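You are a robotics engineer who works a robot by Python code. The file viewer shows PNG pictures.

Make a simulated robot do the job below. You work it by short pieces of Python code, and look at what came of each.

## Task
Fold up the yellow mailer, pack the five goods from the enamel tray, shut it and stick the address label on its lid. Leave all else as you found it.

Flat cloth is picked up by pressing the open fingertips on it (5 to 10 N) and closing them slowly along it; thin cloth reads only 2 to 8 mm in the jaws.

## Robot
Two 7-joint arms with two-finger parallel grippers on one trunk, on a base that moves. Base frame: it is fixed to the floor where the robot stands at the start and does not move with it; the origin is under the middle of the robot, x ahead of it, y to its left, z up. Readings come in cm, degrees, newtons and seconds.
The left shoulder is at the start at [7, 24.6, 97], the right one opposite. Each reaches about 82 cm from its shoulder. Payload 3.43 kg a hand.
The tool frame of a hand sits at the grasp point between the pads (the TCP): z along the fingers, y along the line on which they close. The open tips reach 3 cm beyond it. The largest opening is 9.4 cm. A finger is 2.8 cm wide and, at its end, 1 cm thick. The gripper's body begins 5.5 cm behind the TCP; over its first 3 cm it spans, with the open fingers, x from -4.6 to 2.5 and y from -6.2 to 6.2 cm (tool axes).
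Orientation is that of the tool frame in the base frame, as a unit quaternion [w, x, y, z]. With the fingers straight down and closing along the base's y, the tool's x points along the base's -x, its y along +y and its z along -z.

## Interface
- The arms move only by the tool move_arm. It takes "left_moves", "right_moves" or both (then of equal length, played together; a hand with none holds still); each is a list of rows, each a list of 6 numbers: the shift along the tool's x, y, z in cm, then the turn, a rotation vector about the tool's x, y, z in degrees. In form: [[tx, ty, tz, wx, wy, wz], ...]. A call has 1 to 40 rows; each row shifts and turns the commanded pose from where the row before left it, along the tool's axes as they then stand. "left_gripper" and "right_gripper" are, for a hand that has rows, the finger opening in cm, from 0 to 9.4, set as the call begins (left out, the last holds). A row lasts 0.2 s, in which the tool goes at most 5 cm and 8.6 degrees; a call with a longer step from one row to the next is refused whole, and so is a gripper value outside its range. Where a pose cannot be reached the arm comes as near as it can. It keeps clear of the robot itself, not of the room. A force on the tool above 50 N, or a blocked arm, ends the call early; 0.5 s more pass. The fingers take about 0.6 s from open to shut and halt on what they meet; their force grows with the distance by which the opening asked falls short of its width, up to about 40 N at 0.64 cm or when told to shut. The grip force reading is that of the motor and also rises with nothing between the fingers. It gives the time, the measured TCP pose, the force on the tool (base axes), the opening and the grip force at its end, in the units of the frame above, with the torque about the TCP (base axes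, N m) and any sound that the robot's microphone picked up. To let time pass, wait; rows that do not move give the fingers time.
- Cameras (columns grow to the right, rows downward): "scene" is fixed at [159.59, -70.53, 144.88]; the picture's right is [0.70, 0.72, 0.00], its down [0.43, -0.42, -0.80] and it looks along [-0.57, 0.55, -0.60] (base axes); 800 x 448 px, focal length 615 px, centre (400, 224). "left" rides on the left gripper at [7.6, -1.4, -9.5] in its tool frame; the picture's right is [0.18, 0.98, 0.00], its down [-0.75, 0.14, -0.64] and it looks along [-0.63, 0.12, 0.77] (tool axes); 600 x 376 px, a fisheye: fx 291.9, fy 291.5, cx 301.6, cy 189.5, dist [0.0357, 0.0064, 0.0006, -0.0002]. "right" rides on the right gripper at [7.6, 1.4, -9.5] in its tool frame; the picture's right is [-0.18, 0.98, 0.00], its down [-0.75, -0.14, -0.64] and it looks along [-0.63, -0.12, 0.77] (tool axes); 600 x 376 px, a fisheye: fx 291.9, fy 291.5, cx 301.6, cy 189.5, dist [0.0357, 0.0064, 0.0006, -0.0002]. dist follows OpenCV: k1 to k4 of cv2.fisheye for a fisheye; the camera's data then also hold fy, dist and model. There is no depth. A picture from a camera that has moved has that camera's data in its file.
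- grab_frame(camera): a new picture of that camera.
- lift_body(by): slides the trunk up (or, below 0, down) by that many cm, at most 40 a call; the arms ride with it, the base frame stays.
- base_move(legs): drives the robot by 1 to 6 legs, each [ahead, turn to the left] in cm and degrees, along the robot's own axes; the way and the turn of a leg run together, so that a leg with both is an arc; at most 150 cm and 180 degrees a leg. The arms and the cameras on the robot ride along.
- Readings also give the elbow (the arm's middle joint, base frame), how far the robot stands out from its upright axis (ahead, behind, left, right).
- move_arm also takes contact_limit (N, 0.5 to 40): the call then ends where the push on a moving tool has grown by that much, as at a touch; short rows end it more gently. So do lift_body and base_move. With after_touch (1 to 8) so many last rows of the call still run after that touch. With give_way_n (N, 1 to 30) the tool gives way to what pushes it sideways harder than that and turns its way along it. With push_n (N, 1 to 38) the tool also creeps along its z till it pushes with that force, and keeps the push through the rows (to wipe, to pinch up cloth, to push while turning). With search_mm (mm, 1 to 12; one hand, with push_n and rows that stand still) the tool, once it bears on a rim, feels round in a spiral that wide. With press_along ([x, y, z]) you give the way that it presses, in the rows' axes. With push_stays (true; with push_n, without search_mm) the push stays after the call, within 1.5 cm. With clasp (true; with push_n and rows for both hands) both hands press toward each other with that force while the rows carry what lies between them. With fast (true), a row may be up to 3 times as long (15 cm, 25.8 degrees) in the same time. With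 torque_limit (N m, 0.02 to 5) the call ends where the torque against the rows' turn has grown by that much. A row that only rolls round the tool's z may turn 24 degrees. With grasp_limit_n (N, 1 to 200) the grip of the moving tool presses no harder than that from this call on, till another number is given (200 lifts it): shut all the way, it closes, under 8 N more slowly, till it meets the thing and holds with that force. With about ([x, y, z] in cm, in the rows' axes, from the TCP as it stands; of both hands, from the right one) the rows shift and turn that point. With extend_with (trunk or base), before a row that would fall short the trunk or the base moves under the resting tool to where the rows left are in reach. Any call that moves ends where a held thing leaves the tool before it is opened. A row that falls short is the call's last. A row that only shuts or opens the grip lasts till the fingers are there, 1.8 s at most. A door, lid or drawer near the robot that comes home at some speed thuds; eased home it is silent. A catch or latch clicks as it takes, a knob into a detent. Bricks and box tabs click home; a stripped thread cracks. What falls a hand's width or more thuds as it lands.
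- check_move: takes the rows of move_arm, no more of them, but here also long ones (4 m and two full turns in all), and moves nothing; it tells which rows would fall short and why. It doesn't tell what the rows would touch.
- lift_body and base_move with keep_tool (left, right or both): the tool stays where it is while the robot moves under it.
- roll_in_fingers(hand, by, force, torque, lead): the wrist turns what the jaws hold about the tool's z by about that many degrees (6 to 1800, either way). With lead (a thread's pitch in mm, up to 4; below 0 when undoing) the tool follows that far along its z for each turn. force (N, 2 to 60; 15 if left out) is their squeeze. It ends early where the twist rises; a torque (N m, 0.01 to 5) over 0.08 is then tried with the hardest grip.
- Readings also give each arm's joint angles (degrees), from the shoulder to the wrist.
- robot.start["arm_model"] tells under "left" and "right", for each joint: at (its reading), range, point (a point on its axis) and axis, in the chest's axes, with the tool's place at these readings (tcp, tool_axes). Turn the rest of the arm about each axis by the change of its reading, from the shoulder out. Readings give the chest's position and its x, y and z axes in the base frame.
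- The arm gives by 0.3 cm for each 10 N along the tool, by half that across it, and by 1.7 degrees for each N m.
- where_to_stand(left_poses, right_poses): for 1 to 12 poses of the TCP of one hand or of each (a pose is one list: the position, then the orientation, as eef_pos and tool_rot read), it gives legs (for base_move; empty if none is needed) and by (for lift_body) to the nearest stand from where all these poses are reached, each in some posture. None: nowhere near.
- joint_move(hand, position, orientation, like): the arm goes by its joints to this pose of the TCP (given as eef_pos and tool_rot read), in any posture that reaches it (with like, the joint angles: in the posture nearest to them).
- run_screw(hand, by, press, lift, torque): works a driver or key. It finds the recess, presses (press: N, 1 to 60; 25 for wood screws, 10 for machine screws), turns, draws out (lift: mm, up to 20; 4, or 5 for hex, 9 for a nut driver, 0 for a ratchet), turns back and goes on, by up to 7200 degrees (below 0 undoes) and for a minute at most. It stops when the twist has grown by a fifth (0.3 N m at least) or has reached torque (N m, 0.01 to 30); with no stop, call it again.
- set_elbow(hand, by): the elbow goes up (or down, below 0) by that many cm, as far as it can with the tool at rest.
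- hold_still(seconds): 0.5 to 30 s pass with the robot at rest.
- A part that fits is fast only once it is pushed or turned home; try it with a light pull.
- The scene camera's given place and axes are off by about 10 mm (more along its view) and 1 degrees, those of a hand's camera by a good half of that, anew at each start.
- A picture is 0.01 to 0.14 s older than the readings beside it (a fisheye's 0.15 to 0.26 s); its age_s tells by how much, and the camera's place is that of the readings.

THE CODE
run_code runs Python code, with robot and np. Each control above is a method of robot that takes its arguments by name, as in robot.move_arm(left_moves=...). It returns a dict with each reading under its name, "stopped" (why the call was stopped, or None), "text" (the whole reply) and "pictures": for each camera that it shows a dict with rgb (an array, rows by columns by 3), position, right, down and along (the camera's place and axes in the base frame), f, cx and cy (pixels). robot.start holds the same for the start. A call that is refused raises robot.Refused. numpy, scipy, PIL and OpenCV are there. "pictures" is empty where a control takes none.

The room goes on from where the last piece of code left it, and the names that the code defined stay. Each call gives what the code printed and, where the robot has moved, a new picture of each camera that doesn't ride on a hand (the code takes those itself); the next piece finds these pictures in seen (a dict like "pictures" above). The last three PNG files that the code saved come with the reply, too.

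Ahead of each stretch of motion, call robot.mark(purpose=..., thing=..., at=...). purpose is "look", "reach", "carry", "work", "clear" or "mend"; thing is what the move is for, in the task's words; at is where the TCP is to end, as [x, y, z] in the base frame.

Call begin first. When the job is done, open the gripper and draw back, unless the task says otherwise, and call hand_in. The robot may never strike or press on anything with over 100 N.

Request:
begin()

```text
The code runs in /workdir/runs/start0.
time: 0.0
left_eef_pos: [50.86, 25.13, 98.08]
left_tool_rot: [0.0, 0.0, 1.0, 0.0]
left_ft_force: [-0.3, 1.0, 0.1]
left_wrist_torque: [0.04, -0.02, 0.0]
left_gripper_width: 9.4
left_grasp_force: 0.0
left_joint angles: [163.5, 2.8, 1.8, 90.6, 22.0, -86.8, 27.2]
left_elbow: [18.03, 26.35, 124.09]
right_eef_pos: [38.18, -18.31, 101.4]
right_tool_rot: [0.0, -0.001, 1.0, 0.0]
right_ft_force: [0.4, -0.5, 0.3]
right_wrist_torque: [0.01, -0.01, 0.0]
right_gripper_width: 9.42
right_grasp_force: 0.1
right_joint angles: [169.6, 38.4, 40.9, 113.0, -2.6, -104.7, 78.6]
right_elbow: [13.45, -40.94, 120.25]
trunk travel left (down, up): [-55.0, 29.0]
robot x, y, heading: [0.25, 0.14, -0.0]
stands out: [56.5, 27.2, 31.3, 48.9]
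chest position: [0.1, 0.04, 97.02]
chest axes: [[1.0, 0.0, -0.0001], [0.0, 1.0, 0.0], [0.0001, 0.0, 1.0]]
at 0 s; pictures: scene
```

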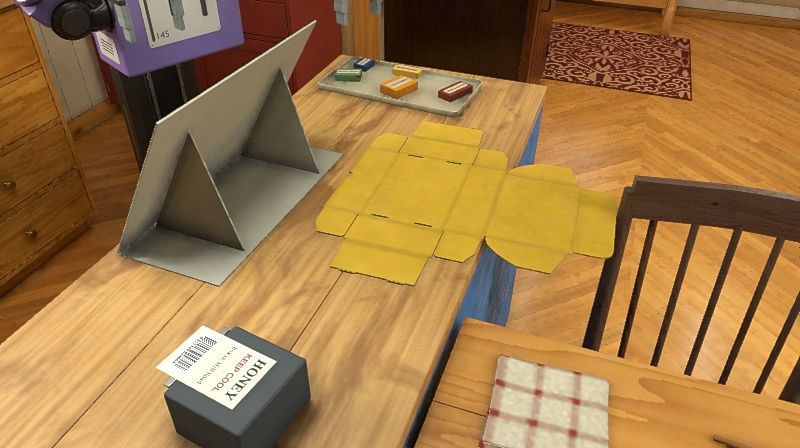

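```python
from PIL import Image
import json
print(robot.start.keys())
for k,v in robot.start.items():
    if k not in('pictures',): print(k, v)
sc=robot.start['pictures']['scene']
print({k:v for k,v in sc.items() if k!='rgb'})
Image.fromarray(sc['rgb']).resize((1600,896),Image.LANCZOS).save('scene.png')
for c in ['left','right']:
    r=robot.grab_frame(camera=c)
    p=r['pictures'][c]
    print({k:v for k,v in p.items() if k!='rgb'})
    Image.fromarray(p['rgb']).resize((1200,752),Image.LANCZOS).save(c+'.png')
```

```text
dict_keys(['stopped', 'text', 'time', 'left_eef_pos', 'left_tool_rot', 'left_ft_force', 'left_wrist_torque', 'left_gripper_width', 'left_grasp_force', 'left_joint angles', 'left_elbow', 'right_eef_pos', 'right_tool_rot', 'right_ft_force', 'right_wrist_torque', 'right_gripper_width', 'right_grasp_force', 'right_joint angles', 'right_elbow', 'trunk travel left (down, up)', 'robot x, y, heading', 'stands out', 'chest position', 'chest axes', 'pictures', 'arm_model'])
stopped None
text time: 0.0
left_eef_pos: [50.86, 25.13, 98.08]
left_tool_rot: [0.0, 0.0, 1.0, 0.0]
left_ft_force: [-0.3, 1.0, 0.1]
left_wrist_torque: [0.04, -0.02, 0.0]
left_gripper_width: 9.4
left_grasp_force: 0.0
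left_joint angles: [163.5, 2.8, 1.8, 90.6, 22.0, -86.8, 27.2]
left_elbow: [18.03, 26.35, 124.09]
right_eef_pos: [38.18, -18.31, 101.4]
right_tool_rot: [0.0, -0.001, 1.0, 0.0]
right_ft_force: [0.4, -0.5, 0.3]
right_wrist_torque: [0.01, -0.01, 0.0]
right_gripper_width: 9.42
right_grasp_force: 0.1
right_joint angles: [169.6, 38.4, 40.9, 113.0, -2.6, -104.7, 78.6]
right_elbow: [13.45, -40.94, 120.25]
trunk travel left (down, up): [-55.0, 29.0]
robot x, y, heading: [0.25, 0.14, -0.0]
stands out: [56.5, 27.2, 31.3, 48.9]
chest position: [0.1, 0.04, 97.02]
chest axes: [[1.0, 0.0, -0.0001], [0.0, 1.0, 0.0], [0.0001, 0.0, 1.0]]
time 0.0
left_eef_pos [50.86, 25.13, 98.08]
left_tool_rot [0.0, 0.0, 1.0, 0.0]
left_ft_force [-0.3, 1.0, 0.1]
left_wrist_torque [0.04, -0.02, 0.0]
left_gripper_width 9.4
left_grasp_force 0.0
left_joint angles [163.5, 2.8, 1.8, 90.6, 22.0, -86.8, 27.2]
left_elbow [18.03, 26.35, 124.09]
right_eef_pos [38.18, -18.31, 101.4]
right_tool_rot [0.0, -0.001, 1.0, 0.0]
right_ft_force [0.4, -0.5, 0.3]
right_wrist_torque [0.01, -0.01, 0.0]
right_gripper_width 9.42
right_grasp_force 0.1
right_joint angles [169.6, 38.4, 40.9, 113.0, -2.6, -104.7, 78.6]
right_elbow [13.45, -40.94, 120.25]
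trunk travel left (down, up) [-55.0, 29.0]
robot x, y, heading [0.25, 0.14, -0.0]
stands out [56.5, 27.2, 31.3, 48.9]
chest position [0.1, 0.04, 97.02]
chest axes [[1.0, 0.0, -0.0001], [0.0, 1.0, 0.0], [0.0001, 0.0, 1.0]]
arm_model {'left': {'at': [163.52, 2.83, 1.76, 90.58, 21.96, -86.82, 27.18], 'range': [[-66.0, 170.0], [-23.0, 147.0], [-147.0, 147.0], [2.0, 144.0], [-164.0, 164.0], [-164.0, 164.0], [-172.0, 172.0]], 'point': [[6.99, 17.71, 0.01], [6.99, 24.63, 0.01], [9.45, 25.06, 8.33], [18.04, 25.97, 26.9], [29.14, 25.78, 26.61], [50.88, 25.07, 19.98], [50.88, 25.07, 14.48]], 'axis': [[0.0, -1.0, 0.0], [-0.9589, 0.0, 0.2836], [-0.2833, -0.0494, -0.9578], [0.0154, 0.9983, -0.056], [-0.956, 0.0312, 0.2917], [-0.3957, -0.7703, 0.5], [-0.0001, -0.0001, 1.0]], 'slides': [False, False, False, False, False, False, False], 'tcp': [50.88, 25.07, 0.98], 'tool_axes': [[-1.0, 0.0001, -0.0001], [0.0001, 1.0, 0.0001], [0.0001, 0.0001, -1.0]]}, 'right': {'at': [169.6, 38.38, 40.85, 112.98, -2.59, -104.74, 78.57], 'range': [[-66.0, 170.0], [-23.0, 147.0], [-147.0, 147.0], [2.0, 144.0], [-164.0, 164.0], [-164.0, 164.0], [-172.0, 172.0]], 'point': [[6.99, -17.7, 0.01], [6.99, -24.63, 0.01], [8.22, -30.02, 6.71], [13.51, -41.08, 23.11], [22.3, -34.54, 24.89], [38.16, -18.29, 23.55], [38.16, -18.29, 18.05]], 'axis': [[0.0, -1.0, 0.0], [0.9836, 0.0, -0.1804], [0.1414, -0.6209, 0.771], [-0.5586, 0.593, 0.5799], [0.6972, 0.7145, -0.0589], [0.8495, -0.1701, -0.4994], [0.0009, -0.0002, -1.0]], 'slides': [False, False, False, False, False, False, False], 'tcp': [38.18, -18.29, 4.55], 'tool_axes': [[-1.0, -0.0018, -0.0009], [-0.0018, 1.0, -0.0002], [0.0009, -0.0002, -1.0]]}}
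{'position': array([159.59, -70.53, 144.88]), 'right': array([0.6953, 0.7187, 0.    ]), 'down': array([ 0.4344, -0.4202, -0.7967]), 'along': array([-0.5726,  0.554 , -0.6044]), 'f': 615.4, 'cx': 400.0, 'cy': 224.0, 'age_s': 0.045}
{'position': array([ 43.32,  23.79, 107.48]), 'right': array([-0.1828,  0.9831, -0.0012]), 'down': array([0.7537, 0.1409, 0.6419]), 'along': array([ 0.6313,  0.1163, -0.7668]), 'f': 291.9, 'cx': 301.6, 'cy': 189.5, 'fy': 291.5, 'dist': array([ 0.0357,  0.0064,  0.0006, -0.0002]), 'model': 'fisheye', 'age_s': 0.223}
{'position': array([ 30.71, -17.08, 111.01]), 'right': array([ 1.821e-01,  9.832e-01, -6.000e-04]), 'down': array([ 0.753 , -0.139 ,  0.6432]), 'along': array([ 0.6323, -0.1176, -0.7657]), 'f': 291.9, 'cx': 301.6, 'cy': 189.5, 'fy': 291.5, 'dist': array([ 0.0357,  0.0064,  0.0006, -0.0002]), 'model': 'fisheye', 'age_s': 0.227}
at 0 s; pictures: scene.png, left.png, right.png
```

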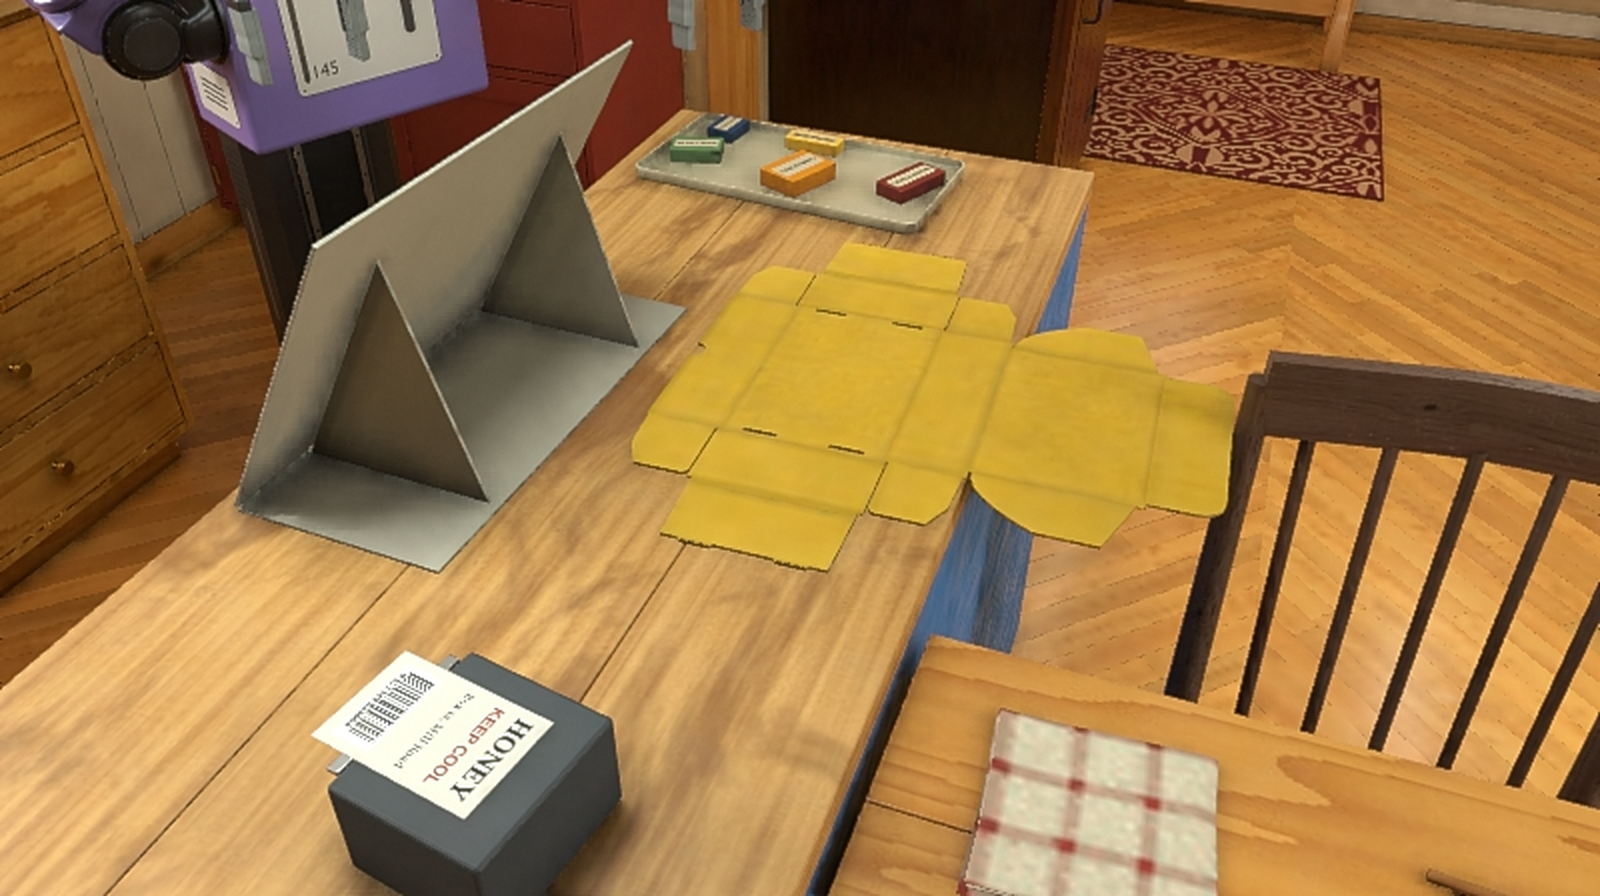

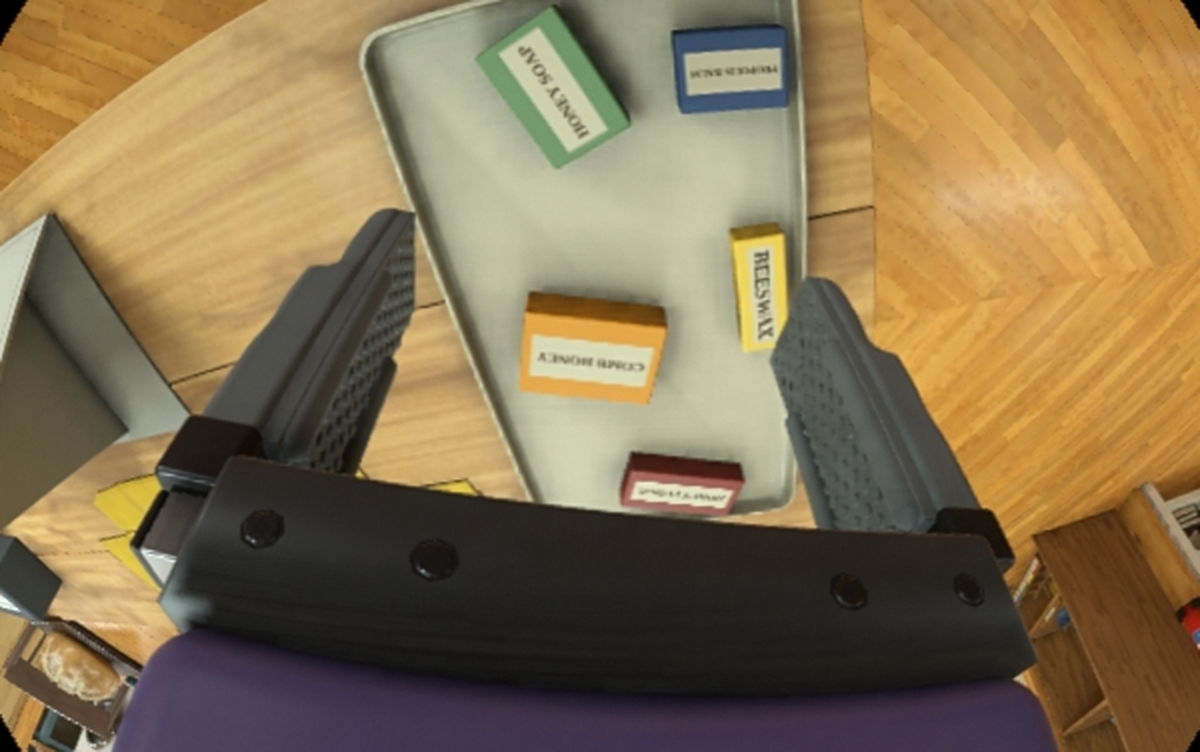

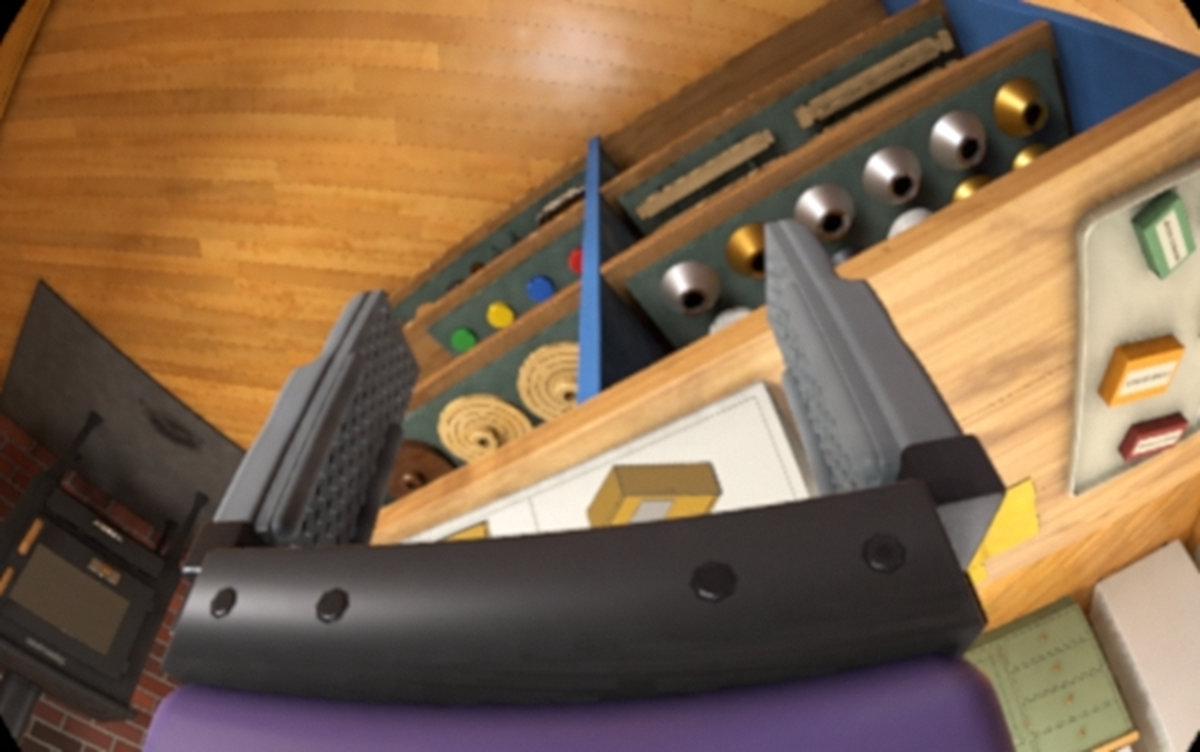

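```python
import cv2
from scipy.spatial.transform import Rotation as Rot
np.set_printoptions(precision=2,suppress=True,linewidth=160)
def ray(p,u,v):
    if p.get('model')=='fisheye':
        x=(u-p['cx'])/p['f']; y=(v-p['cy'])/p['fy']
        rd=np.hypot(x,y); k=p['dist']; th=rd
        for _ in range(30):
            th=rd/(1+k[0]*th**2+k[1]*th**4+k[2]*th**6+k[3]*th**8)
        d=np.array([np.sin(th)*x/max(rd,1e-9),np.sin(th)*y/max(rd,1e-9),np.cos(th)])
    else:
        d=np.array([(u-p['cx'])/p['f'],(v-p['cy'])/p['f'],1.])
    d=d[0]*np.array(p['right'])+d[1]*np.array(p['down'])+d[2]*np.array(p['along'])
    return np.array(p['position'],float),d/np.linalg.norm(d)
def proj(p,X):
    X=np.array(X,float)-p['position']
    x,y,z=X@p['right'],X@p['down'],X@p['along']
    if p.get('model')=='fisheye':
        r=np.hypot(x,y); th=np.arctan2(r,z); k=p['dist']
        rd=th*(1+k[0]*th**2+k[1]*th**4+k[2]*th**6+k[3]*th**8)
        return np.array([p['cx']+p['f']*rd*x/r,p['cy']+p['fy']*rd*y/r])
    return np.array([p['cx']+p['f']*x/z,p['cy']+p['f']*y/z])
def onz(p,u,v,z):
    o,d=ray(p,u,v); return o+d*(z-o[2])/d[2]
def tri(*obs):
    A=np.zeros((3,3));b=np.zeros(3);R=[]
    for p,u,v in obs:
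        o,d=ray(p,u,v);M=np.eye(3)-np.outer(d,d);A+=M;b+=M@o;R.append((o,M))
    X=np.linalg.solve(A,b)
    return X,[round(float(np.linalg.norm(M@(X-o))),2) for o,M in R]
L0=robot.grab_frame(camera='left')['pictures']['left']
R0=robot.grab_frame(camera='right')['pictures']['right']
S0=sc
print('orange',tri((S0,798/2,165/2),(L0,592/2,362/2),(R0,1147/2,379/2)))
print('green',tri((S0,697/2,143/2),(L0,553/2,93/2),(R0,1172/2,237/2)))
print('red',tri((S0,910/2,178/2),(L0,683/2,494/2),(R0,1160/2,440/2)))
print('blue',tri((S0,728/2,121/2),(L0,733/2,72/2)))
print('yellow',tri((S0,815/2,135/2),(L0,762/2,295/2)))
print('mailer corner',tri((S0,849/2,243/2),(R0,1032/2,478/2)), tri((S0,849/2,243/2),(L0,470/2,478/2)))
print('easel corner',tri((S0,631/2,41/2),(R0,762/2,381/2)))
def crop(p,box,s,name):
    im=Image.fromarray(p['rgb']).crop(box); im.resize((im.width*s,im.height*s),Image.BICUBIC).save(name)
crop(S0,(300,105,640,300),5,'a.png')
crop(R0,(180,160,440,290),5,'b.png')
```

```text
orange (array([61.89, 25.15, 83.18]), [1.07, 1.53, 1.07])
green (array([48.33, 21.27, 82.73]), [1.36, 1.51, 0.71])
red (array([72.13, 33.25, 82.64]), [0.81, 1.36, 0.94])
blue (array([45.68, 28.53, 83.45]), [1.25, 1.25])
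yellow (array([55.86, 33.37, 83.34]), [0.82, 0.82])
mailer corner (array([76.01, 17.69, 80.86]), [0.21, 0.21]) (array([75.42, 19.54, 80.65]), [0.87, 0.87])
easel corner (array([52.92, -4.21, 96.33]), [11.12, 11.12])
at 0 s; pictures: a.png, b.png
```

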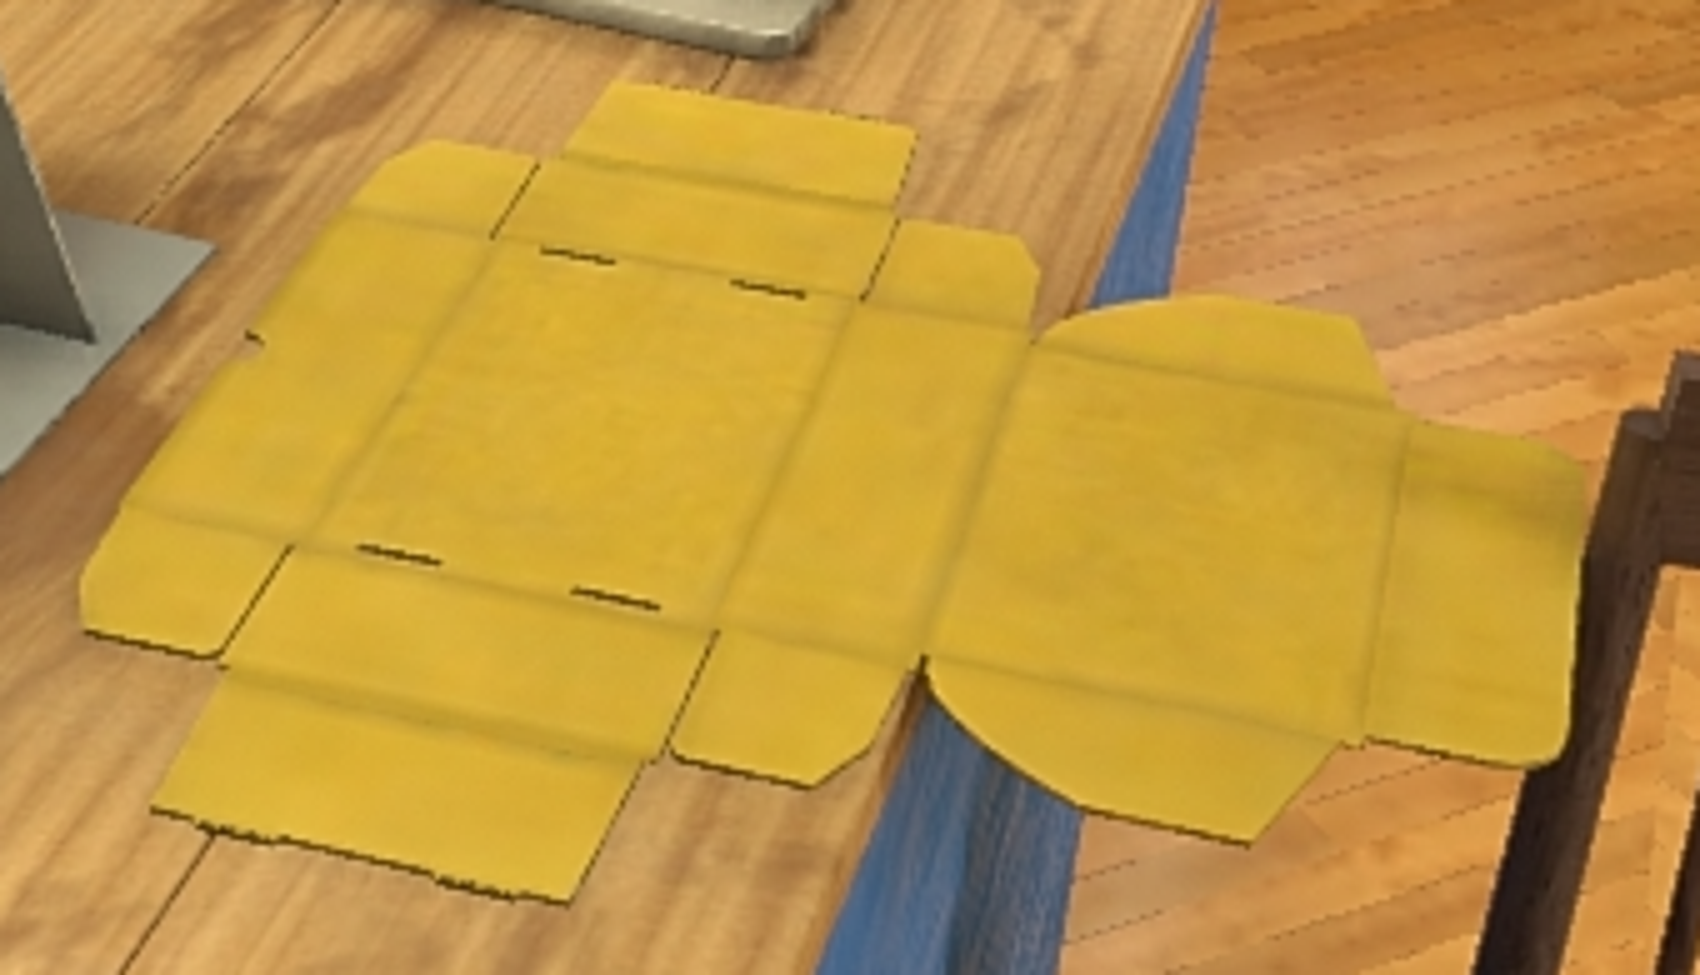

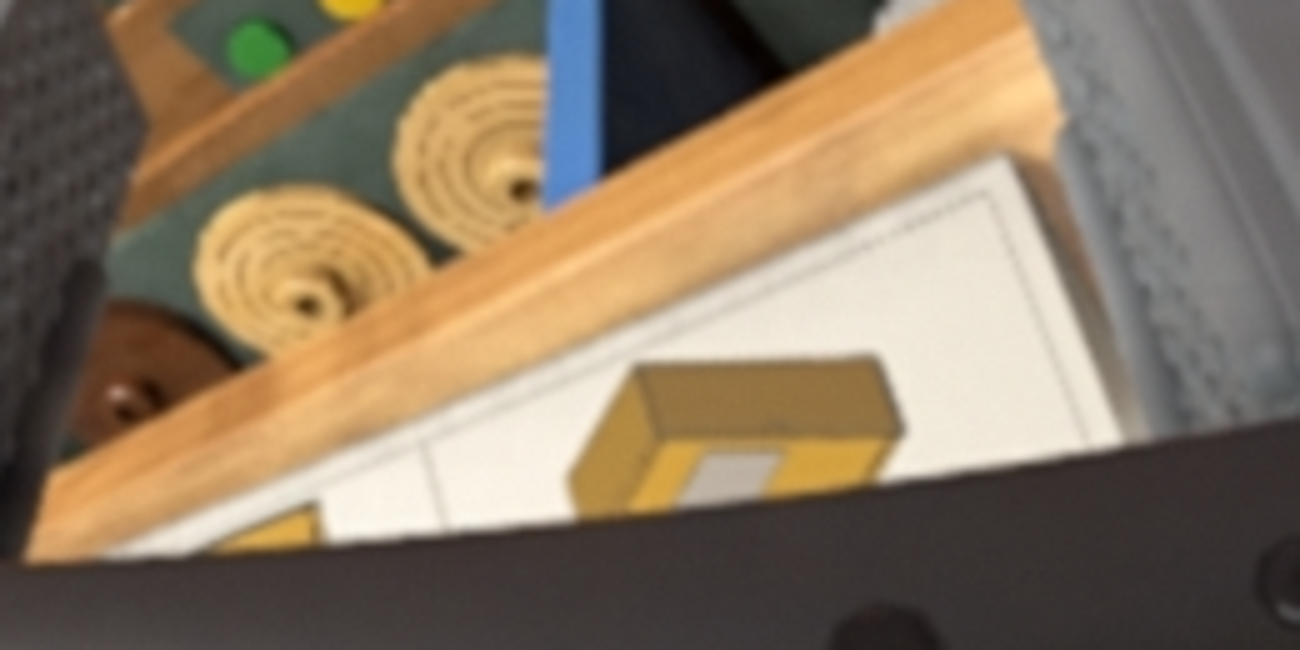

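```python
from PIL import ImageDraw
def projN(p,X):
    X=X-np.array(p['position'])
    x,y,z=X@np.array(p['right']),X@np.array(p['down']),X@np.array(p['along'])
    if p.get('model')=='fisheye':
        r=np.hypot(x,y)+1e-9; th=np.arctan2(r,z); k=p['dist']
        rd=th*(1+k[0]*th**2+k[1]*th**4+k[2]*th**6+k[3]*th**8)
        return p['cx']+p['f']*rd*x/r,p['cy']+p['fy']*rd*y/r
    z=np.where(z>1,z,np.nan)
    return p['cx']+p['f']*x/z,p['cy']+p['f']*y/z
def topmap(p,x0,x1,y0,y1,z,s,name,grid=10):
    xs=np.arange(x0,x1,1/s); ys=np.arange(y1,y0,-1/s)
    X,Y=np.meshgrid(xs,ys)
    u,v=projN(p,np.stack([X,Y,np.full_like(X,z)],-1))
    im=cv2.remap(p['rgb'],np.nan_to_num(u,nan=-9).astype('f4'),np.nan_to_num(v,nan=-9).astype('f4'),cv2.INTER_CUBIC)
    im=Image.fromarray(im); d=ImageDraw.Draw(im)
    if grid:
      for x in np.arange(np.ceil(x0/grid)*grid,x1,grid):
        d.line([((x-x0)*s,0),((x-x0)*s,im.height)],fill=(0,255,255),width=1); d.text(((x-x0)*s+2,2),'%g'%x,fill=(255,255,255))
      for y in np.arange(np.ceil(y0/grid)*grid,y1,grid):
        d.line([(0,(y1-y)*s),(im.width,(y1-y)*s)],fill=(0,255,255),width=1); d.text((2,(y1-y)*s+2),'%g'%y,fill=(255,255,255))
    im.save(name)
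topmap(S0,0,180,-90,80,80.5,7,'a.png')
topmap(S0,-100,220,-100,200,0,4,'b.png',20)
for n,(u,v) in dict(tFL=(683/2,110/2),tFR=(1092/2,173/2),tR2=(808/2,895/2),tL=(0,690/2),tL2=(590/2,187/2)).items(): print(n,onz(S0,u,v,80.5))
```

```text
tFL [33.04 29.82 80.5 ]
tFR [83.39 53.04 80.5 ]
tR2 [130.03 -41.28  80.5 ]
tL [ 80.15 -70.17  80.5 ]
tL2 [43.78  6.42 80.5 ]
at 0 s; pictures: a.png, b.png
```

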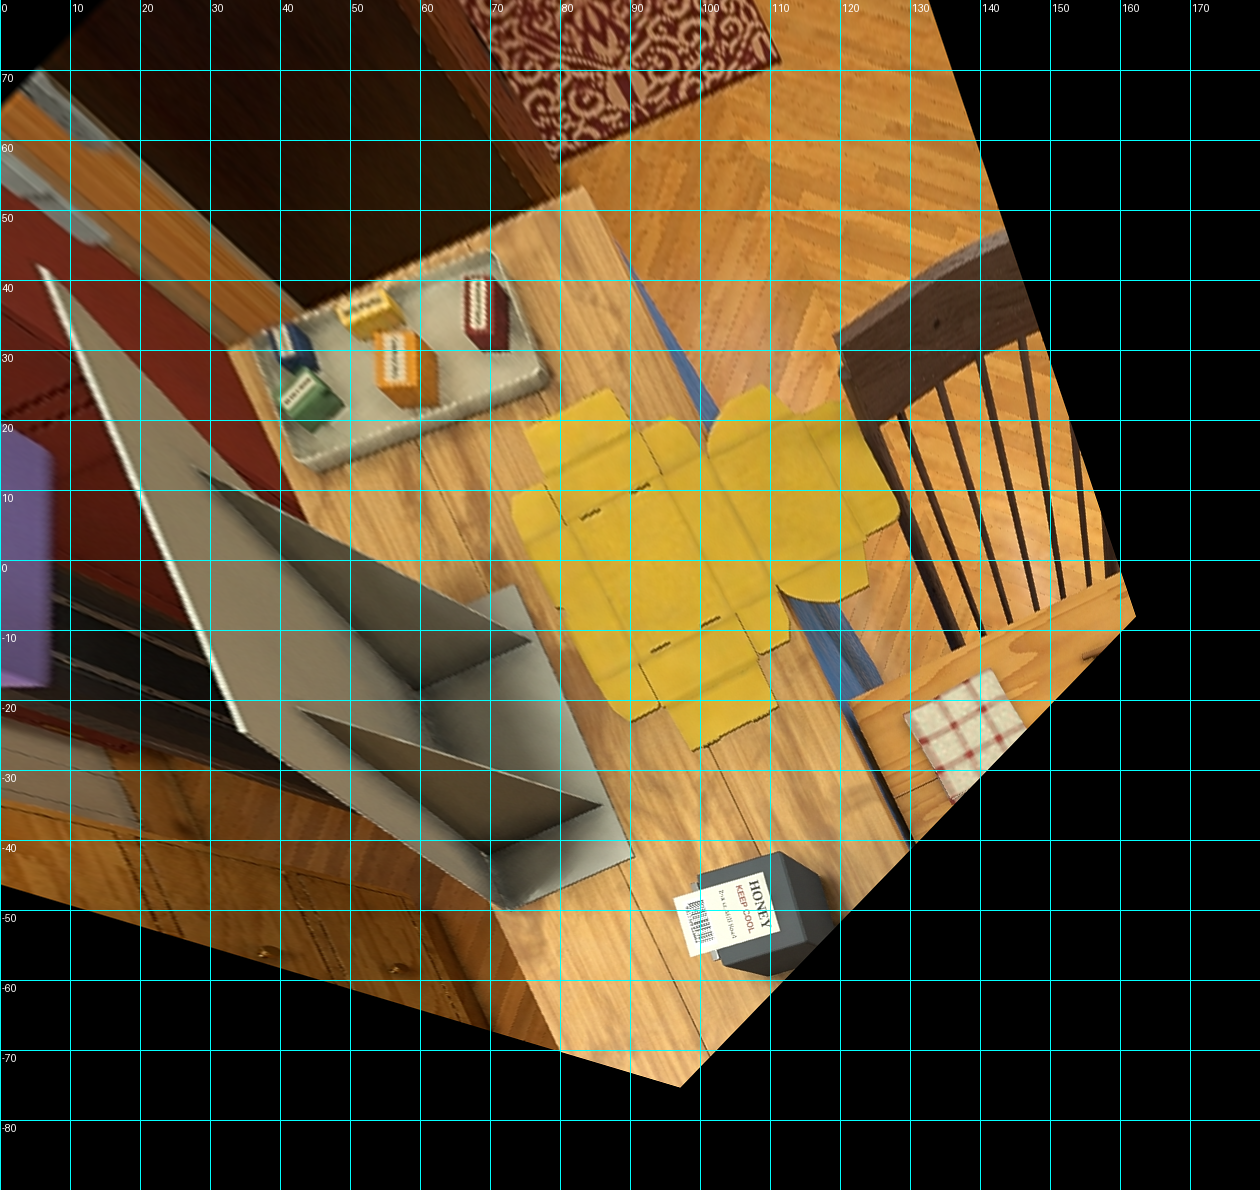

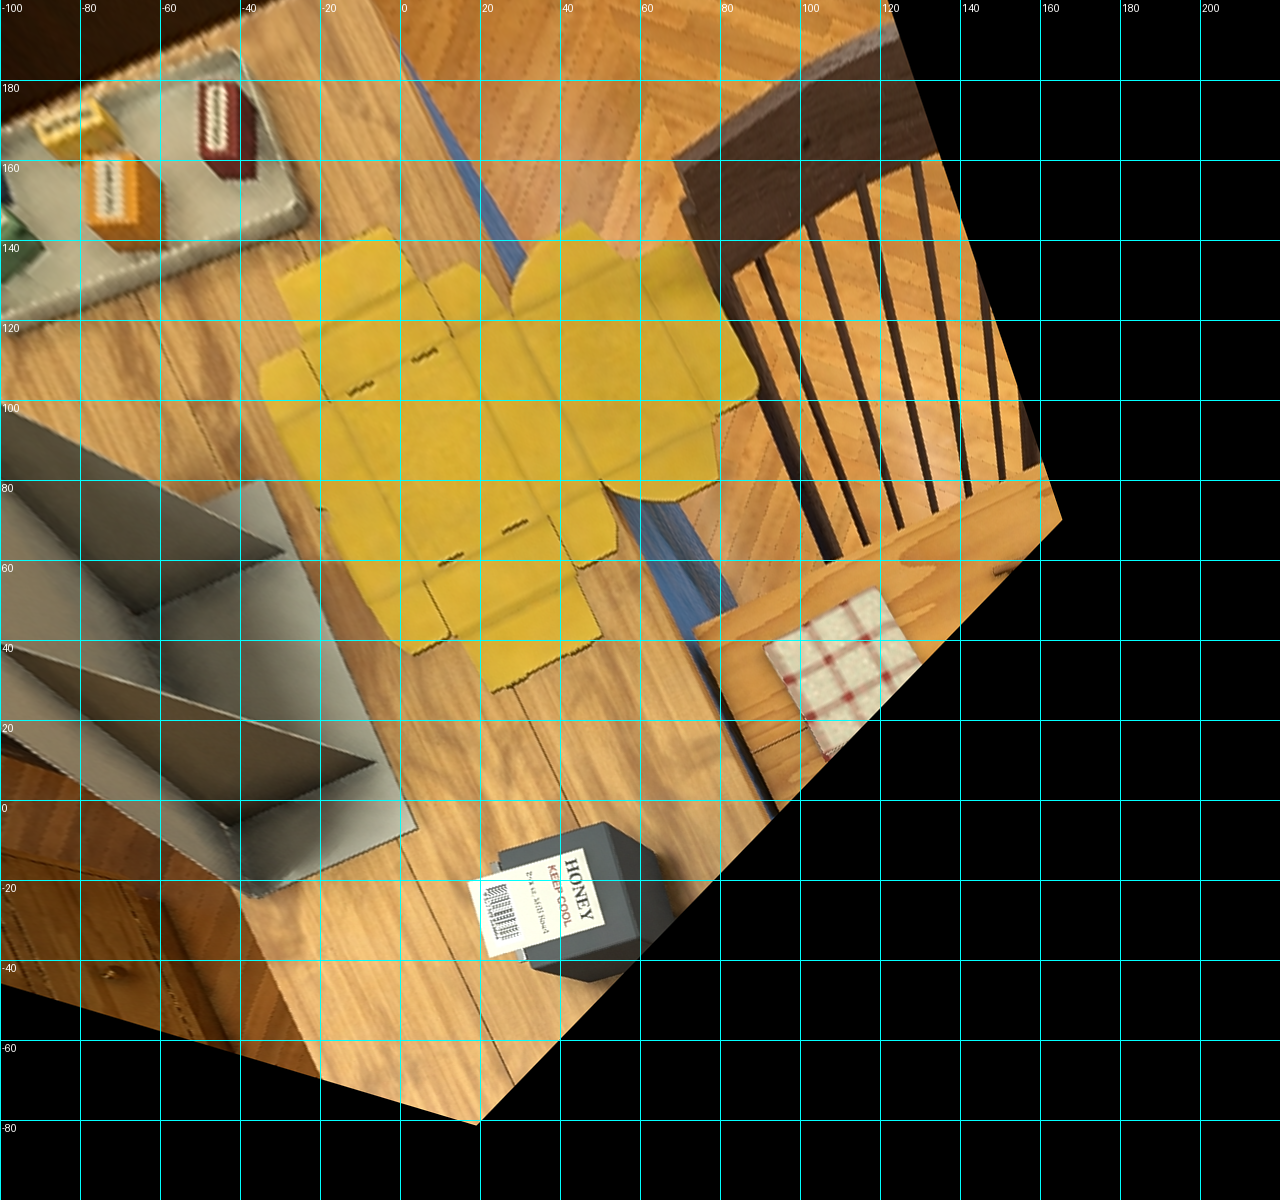

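```python
a=onz(S0,683/2,110/2,80.5); b=onz(S0,0,690/2,80.5)
ang=np.degrees(np.arctan2(*(a-b)[:2][::-1]))-90; print(ang)
def TF(ang):
    c,s=np.cos(np.radians(ang)),np.sin(np.radians(ang)); return np.array([[c,-s,0],[s,c,0],[0,0,1]])
RT=TF(25.2)
def onplane(p,u,v,P0,N):
    o,d=ray(p,u,v); return o+d*((np.array(P0)-o)@N)/(d@N)
for n,(u,v) in dict(tFL=(683,110),tFR=(1092,173),tR2=(808,895),tL=(0,690),e1=(236,511),e2=(439,571),e3=(684,307)).items(): print(n,RT.T@onz(S0,u/2,v/2,80.5))
t1=(RT.T@onz(S0,439/2,571/2,80.5))[1]; t2=(RT.T@onz(S0,684/2,307/2,80.5))[1]
print('top1',RT.T@onplane(S0,315/2,245/2,RT@[0,t1,0],RT[:,1]),'top2',RT.T@onplane(S0,631/2,41/2,RT@[0,t2,0],RT[:,1]))
pts=dict(bFL=(495,240),bBL=(862,300),bFR=(292,546),bBR=(717,630),frontL=(345,208),frontR=(125,500),lidL=(1033,345),lidR=(922,657),tuckL=(1410,422),tuckR=(1362,745),tuckE=(1580,600),sL1=(612,84),sL2=(917,130),sR1=(151,808),sR2=(569,903),mL=(562,158),mR=(222,665),earFR=(83,630),earFR2=(218,657),earBR=(672,755),earBR2=(812,787),wingR=(1252,845),wingR2=(1075,803))
for n,(u,v) in pts.items(): print(n,RT.T@onz(S0,300+(u+.5)/5-.5,105+(v+.5)/5-.5,80.7))
for z in (80,90,100): print('chair',RT.T@onz(S0,636,177,z))
print('table2',RT.T@onz(S0,465,318,76))
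def topmapT(p,n0,n1,t0,t1,z,s,name,grid=10,RT=None,O=np.zeros(3)):
    # picture up = +n, picture left = +t
    ts=np.arange(t1,t0,-1/s); ns=np.arange(n1,n0,-1/s)
    T,N=np.meshgrid(ts,ns)
    u,v=projN(p,np.stack([N,T,np.full_like(T,z)],-1)@RT.T+O)
    im=cv2.remap(p['rgb'],np.nan_to_num(u,nan=-9).astype('f4'),np.nan_to_num(v,nan=-9).astype('f4'),cv2.INTER_CUBIC)
    im=Image.fromarray(im); d=ImageDraw.Draw(im,'RGBA')
    if grid:
      for x in np.arange(np.ceil(t0/grid)*grid,t1,grid):
        d.line([((t1-x)*s,0),((t1-x)*s,im.height)],fill=(0,255,255,90),width=1); d.text(((t1-x)*s+2,2),'%g'%x,fill=(255,255,255))
      for y in np.arange(np.ceil(n0/grid)*grid,n1,grid):
        d.line([(0,(n1-y)*s),(im.width,(n1-y)*s)],fill=(0,255,255,90),width=1); d.text((2,(n1-y)*s+2),'%g'%y,fill=(255,255,255))
    im.save(name)
topmapT(S0,60,125,-72,-8,80.7,18,'a.png',5,RT)
```

```text
25.224715961406517
tFL [42.59 12.92 80.5 ]
tFR [98.03 12.49 80.5 ]
tR2 [100.08 -92.72  80.5 ]
tL [ 42.64 -97.62  80.5 ]
e1 [ 44.54 -76.5   80.5 ]
e2 [ 64.01 -76.74  80.5 ]
e3 [ 64.83 -34.35  80.5 ]
top1 [ 60.34 -76.74 107.63] top2 [ 61.28 -34.35 107.28]
bFL [ 75.61 -30.25  80.7 ]
bBL [ 90.83 -29.44  80.7 ]
bFR [ 76.42 -52.49  80.7 ]
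bBR [ 91.9 -51.8  80.7]
frontL [ 68.88 -30.03  80.7 ]
frontR [ 69.66 -52.05  80.7 ]
lidL [ 97.9  -30.29  80.7 ]
lidR [ 98.8  -50.77  80.7 ]
tuckL [112.25 -30.55  80.7 ]
tuckR [113.32 -50.19  80.7 ]
tuckE [119.21 -39.65  80.7 ]
sL1 [ 75.65 -15.82  80.7 ]
sL2 [ 89.34 -15.13  80.7 ]
sR1 [ 77.93 -66.92  80.7 ]
sR2 [ 91.79 -66.37  80.7 ]
mL [ 75.85 -22.87  80.7 ]
mR [ 76.96 -59.5   80.7 ]
earFR [ 71.73 -59.44  80.7 ]
earFR2 [ 76.65 -59.16  80.7 ]
earBR [ 92.53 -58.6   80.7 ]
earBR2 [ 97.21 -58.53  80.7 ]
wingR [110.82 -56.33  80.7 ]
wingR2 [105.22 -56.32  80.7 ]
chair [121.54 -21.47  80.  ]
chair [120.43 -38.47  90.  ]
chair [119.33 -55.47 100.  ]
table2 [100.07 -65.73  76.  ]
at 0 s; pictures: a.png
```

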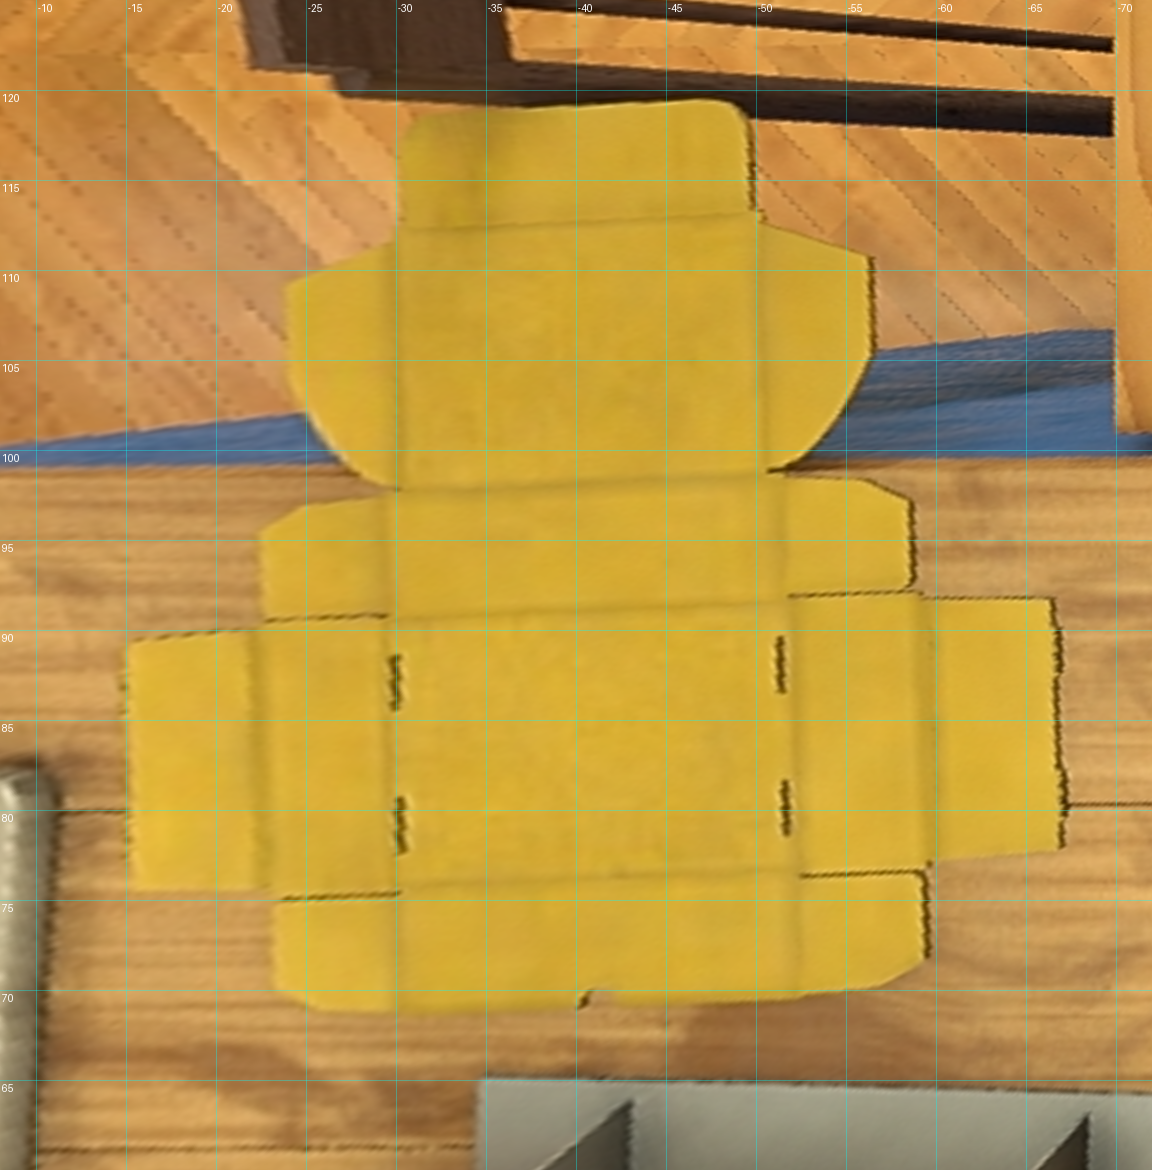

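```python
def q2R(q): return Rot.from_quat([q[1],q[2],q[3],q[0]]).as_matrix()
def R2q(R):
    q=Rot.from_matrix(R).as_quat(); return [q[3],q[0],q[1],q[2]]
def unit(v): v=np.array(v,float); return v/np.linalg.norm(v)
def ori(z,y):
    z=unit(z); y=np.array(y,float); y=unit(y-z*(y@z)); return np.stack([np.cross(y,z),y,z],1)
def rotv(axis,deg): return Rot.from_rotvec(unit(axis)*np.radians(deg)).as_matrix()
last=dict(robot.start)
def pose(h):  # measured, table frame
    return RT.T@np.array(last[h+'_eef_pos']),RT.T@q2R(last[h+'_tool_rot'])
cmd={h:pose(h) for h in('left','right')}
def show(r=None):
    r=r or last
    print('t=%.1f'%r['time'],'stopped:',r['stopped'])
    for h in('left','right'):
        p,R=pose(h)
        print(' ',h,'p',p,'z',R[:,2],'y',R[:,1],'F',RT.T@np.array(r[h+'_ft_force']),'w',r[h+'_gripper_width'],'g',r[h+'_grasp_force'],'err',p-cmd[h][0])
        print('     q',r[h+'_joint angles'],'elbow',RT.T@np.array(r[h+'_elbow']))
    x,y,hd=r['robot x, y, heading']; print('  base',(RT.T@[x,y,0])[:2],round(hd-25.2,1),'chest z',r['chest position'][2],'out',r['stands out'])
    known=('time','left_','right_','trunk','robot x','stands','chest')
    for l in r['text'].split('\n'):
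        if not l.startswith(known): print('  >>',l)
def upd(r,sync=()):
    global last
    last=r
    for h in sync: cmd[h]=pose(h)
    return r
print(onz(L0,40,332,84)@RT, onz(S0,93,220,0)@RT, onz(S0,0,298,0)@RT)
topmapT(R0,-60,80,-160,40,0,6,'a.png',20,RT)
topmapT(L0,30,130,-200,20,80.5,6,'b.png',20,RT)
topmapT(S0,-120,60,-100,100,0,6,'c.png',20,RT)
```

```text
[ 112.22 -117.47   84.  ] [-66.99   6.54   0.  ] [-64.46 -39.31   0.  ]
at 0 s; pictures: a.png, b.png, c.png
```

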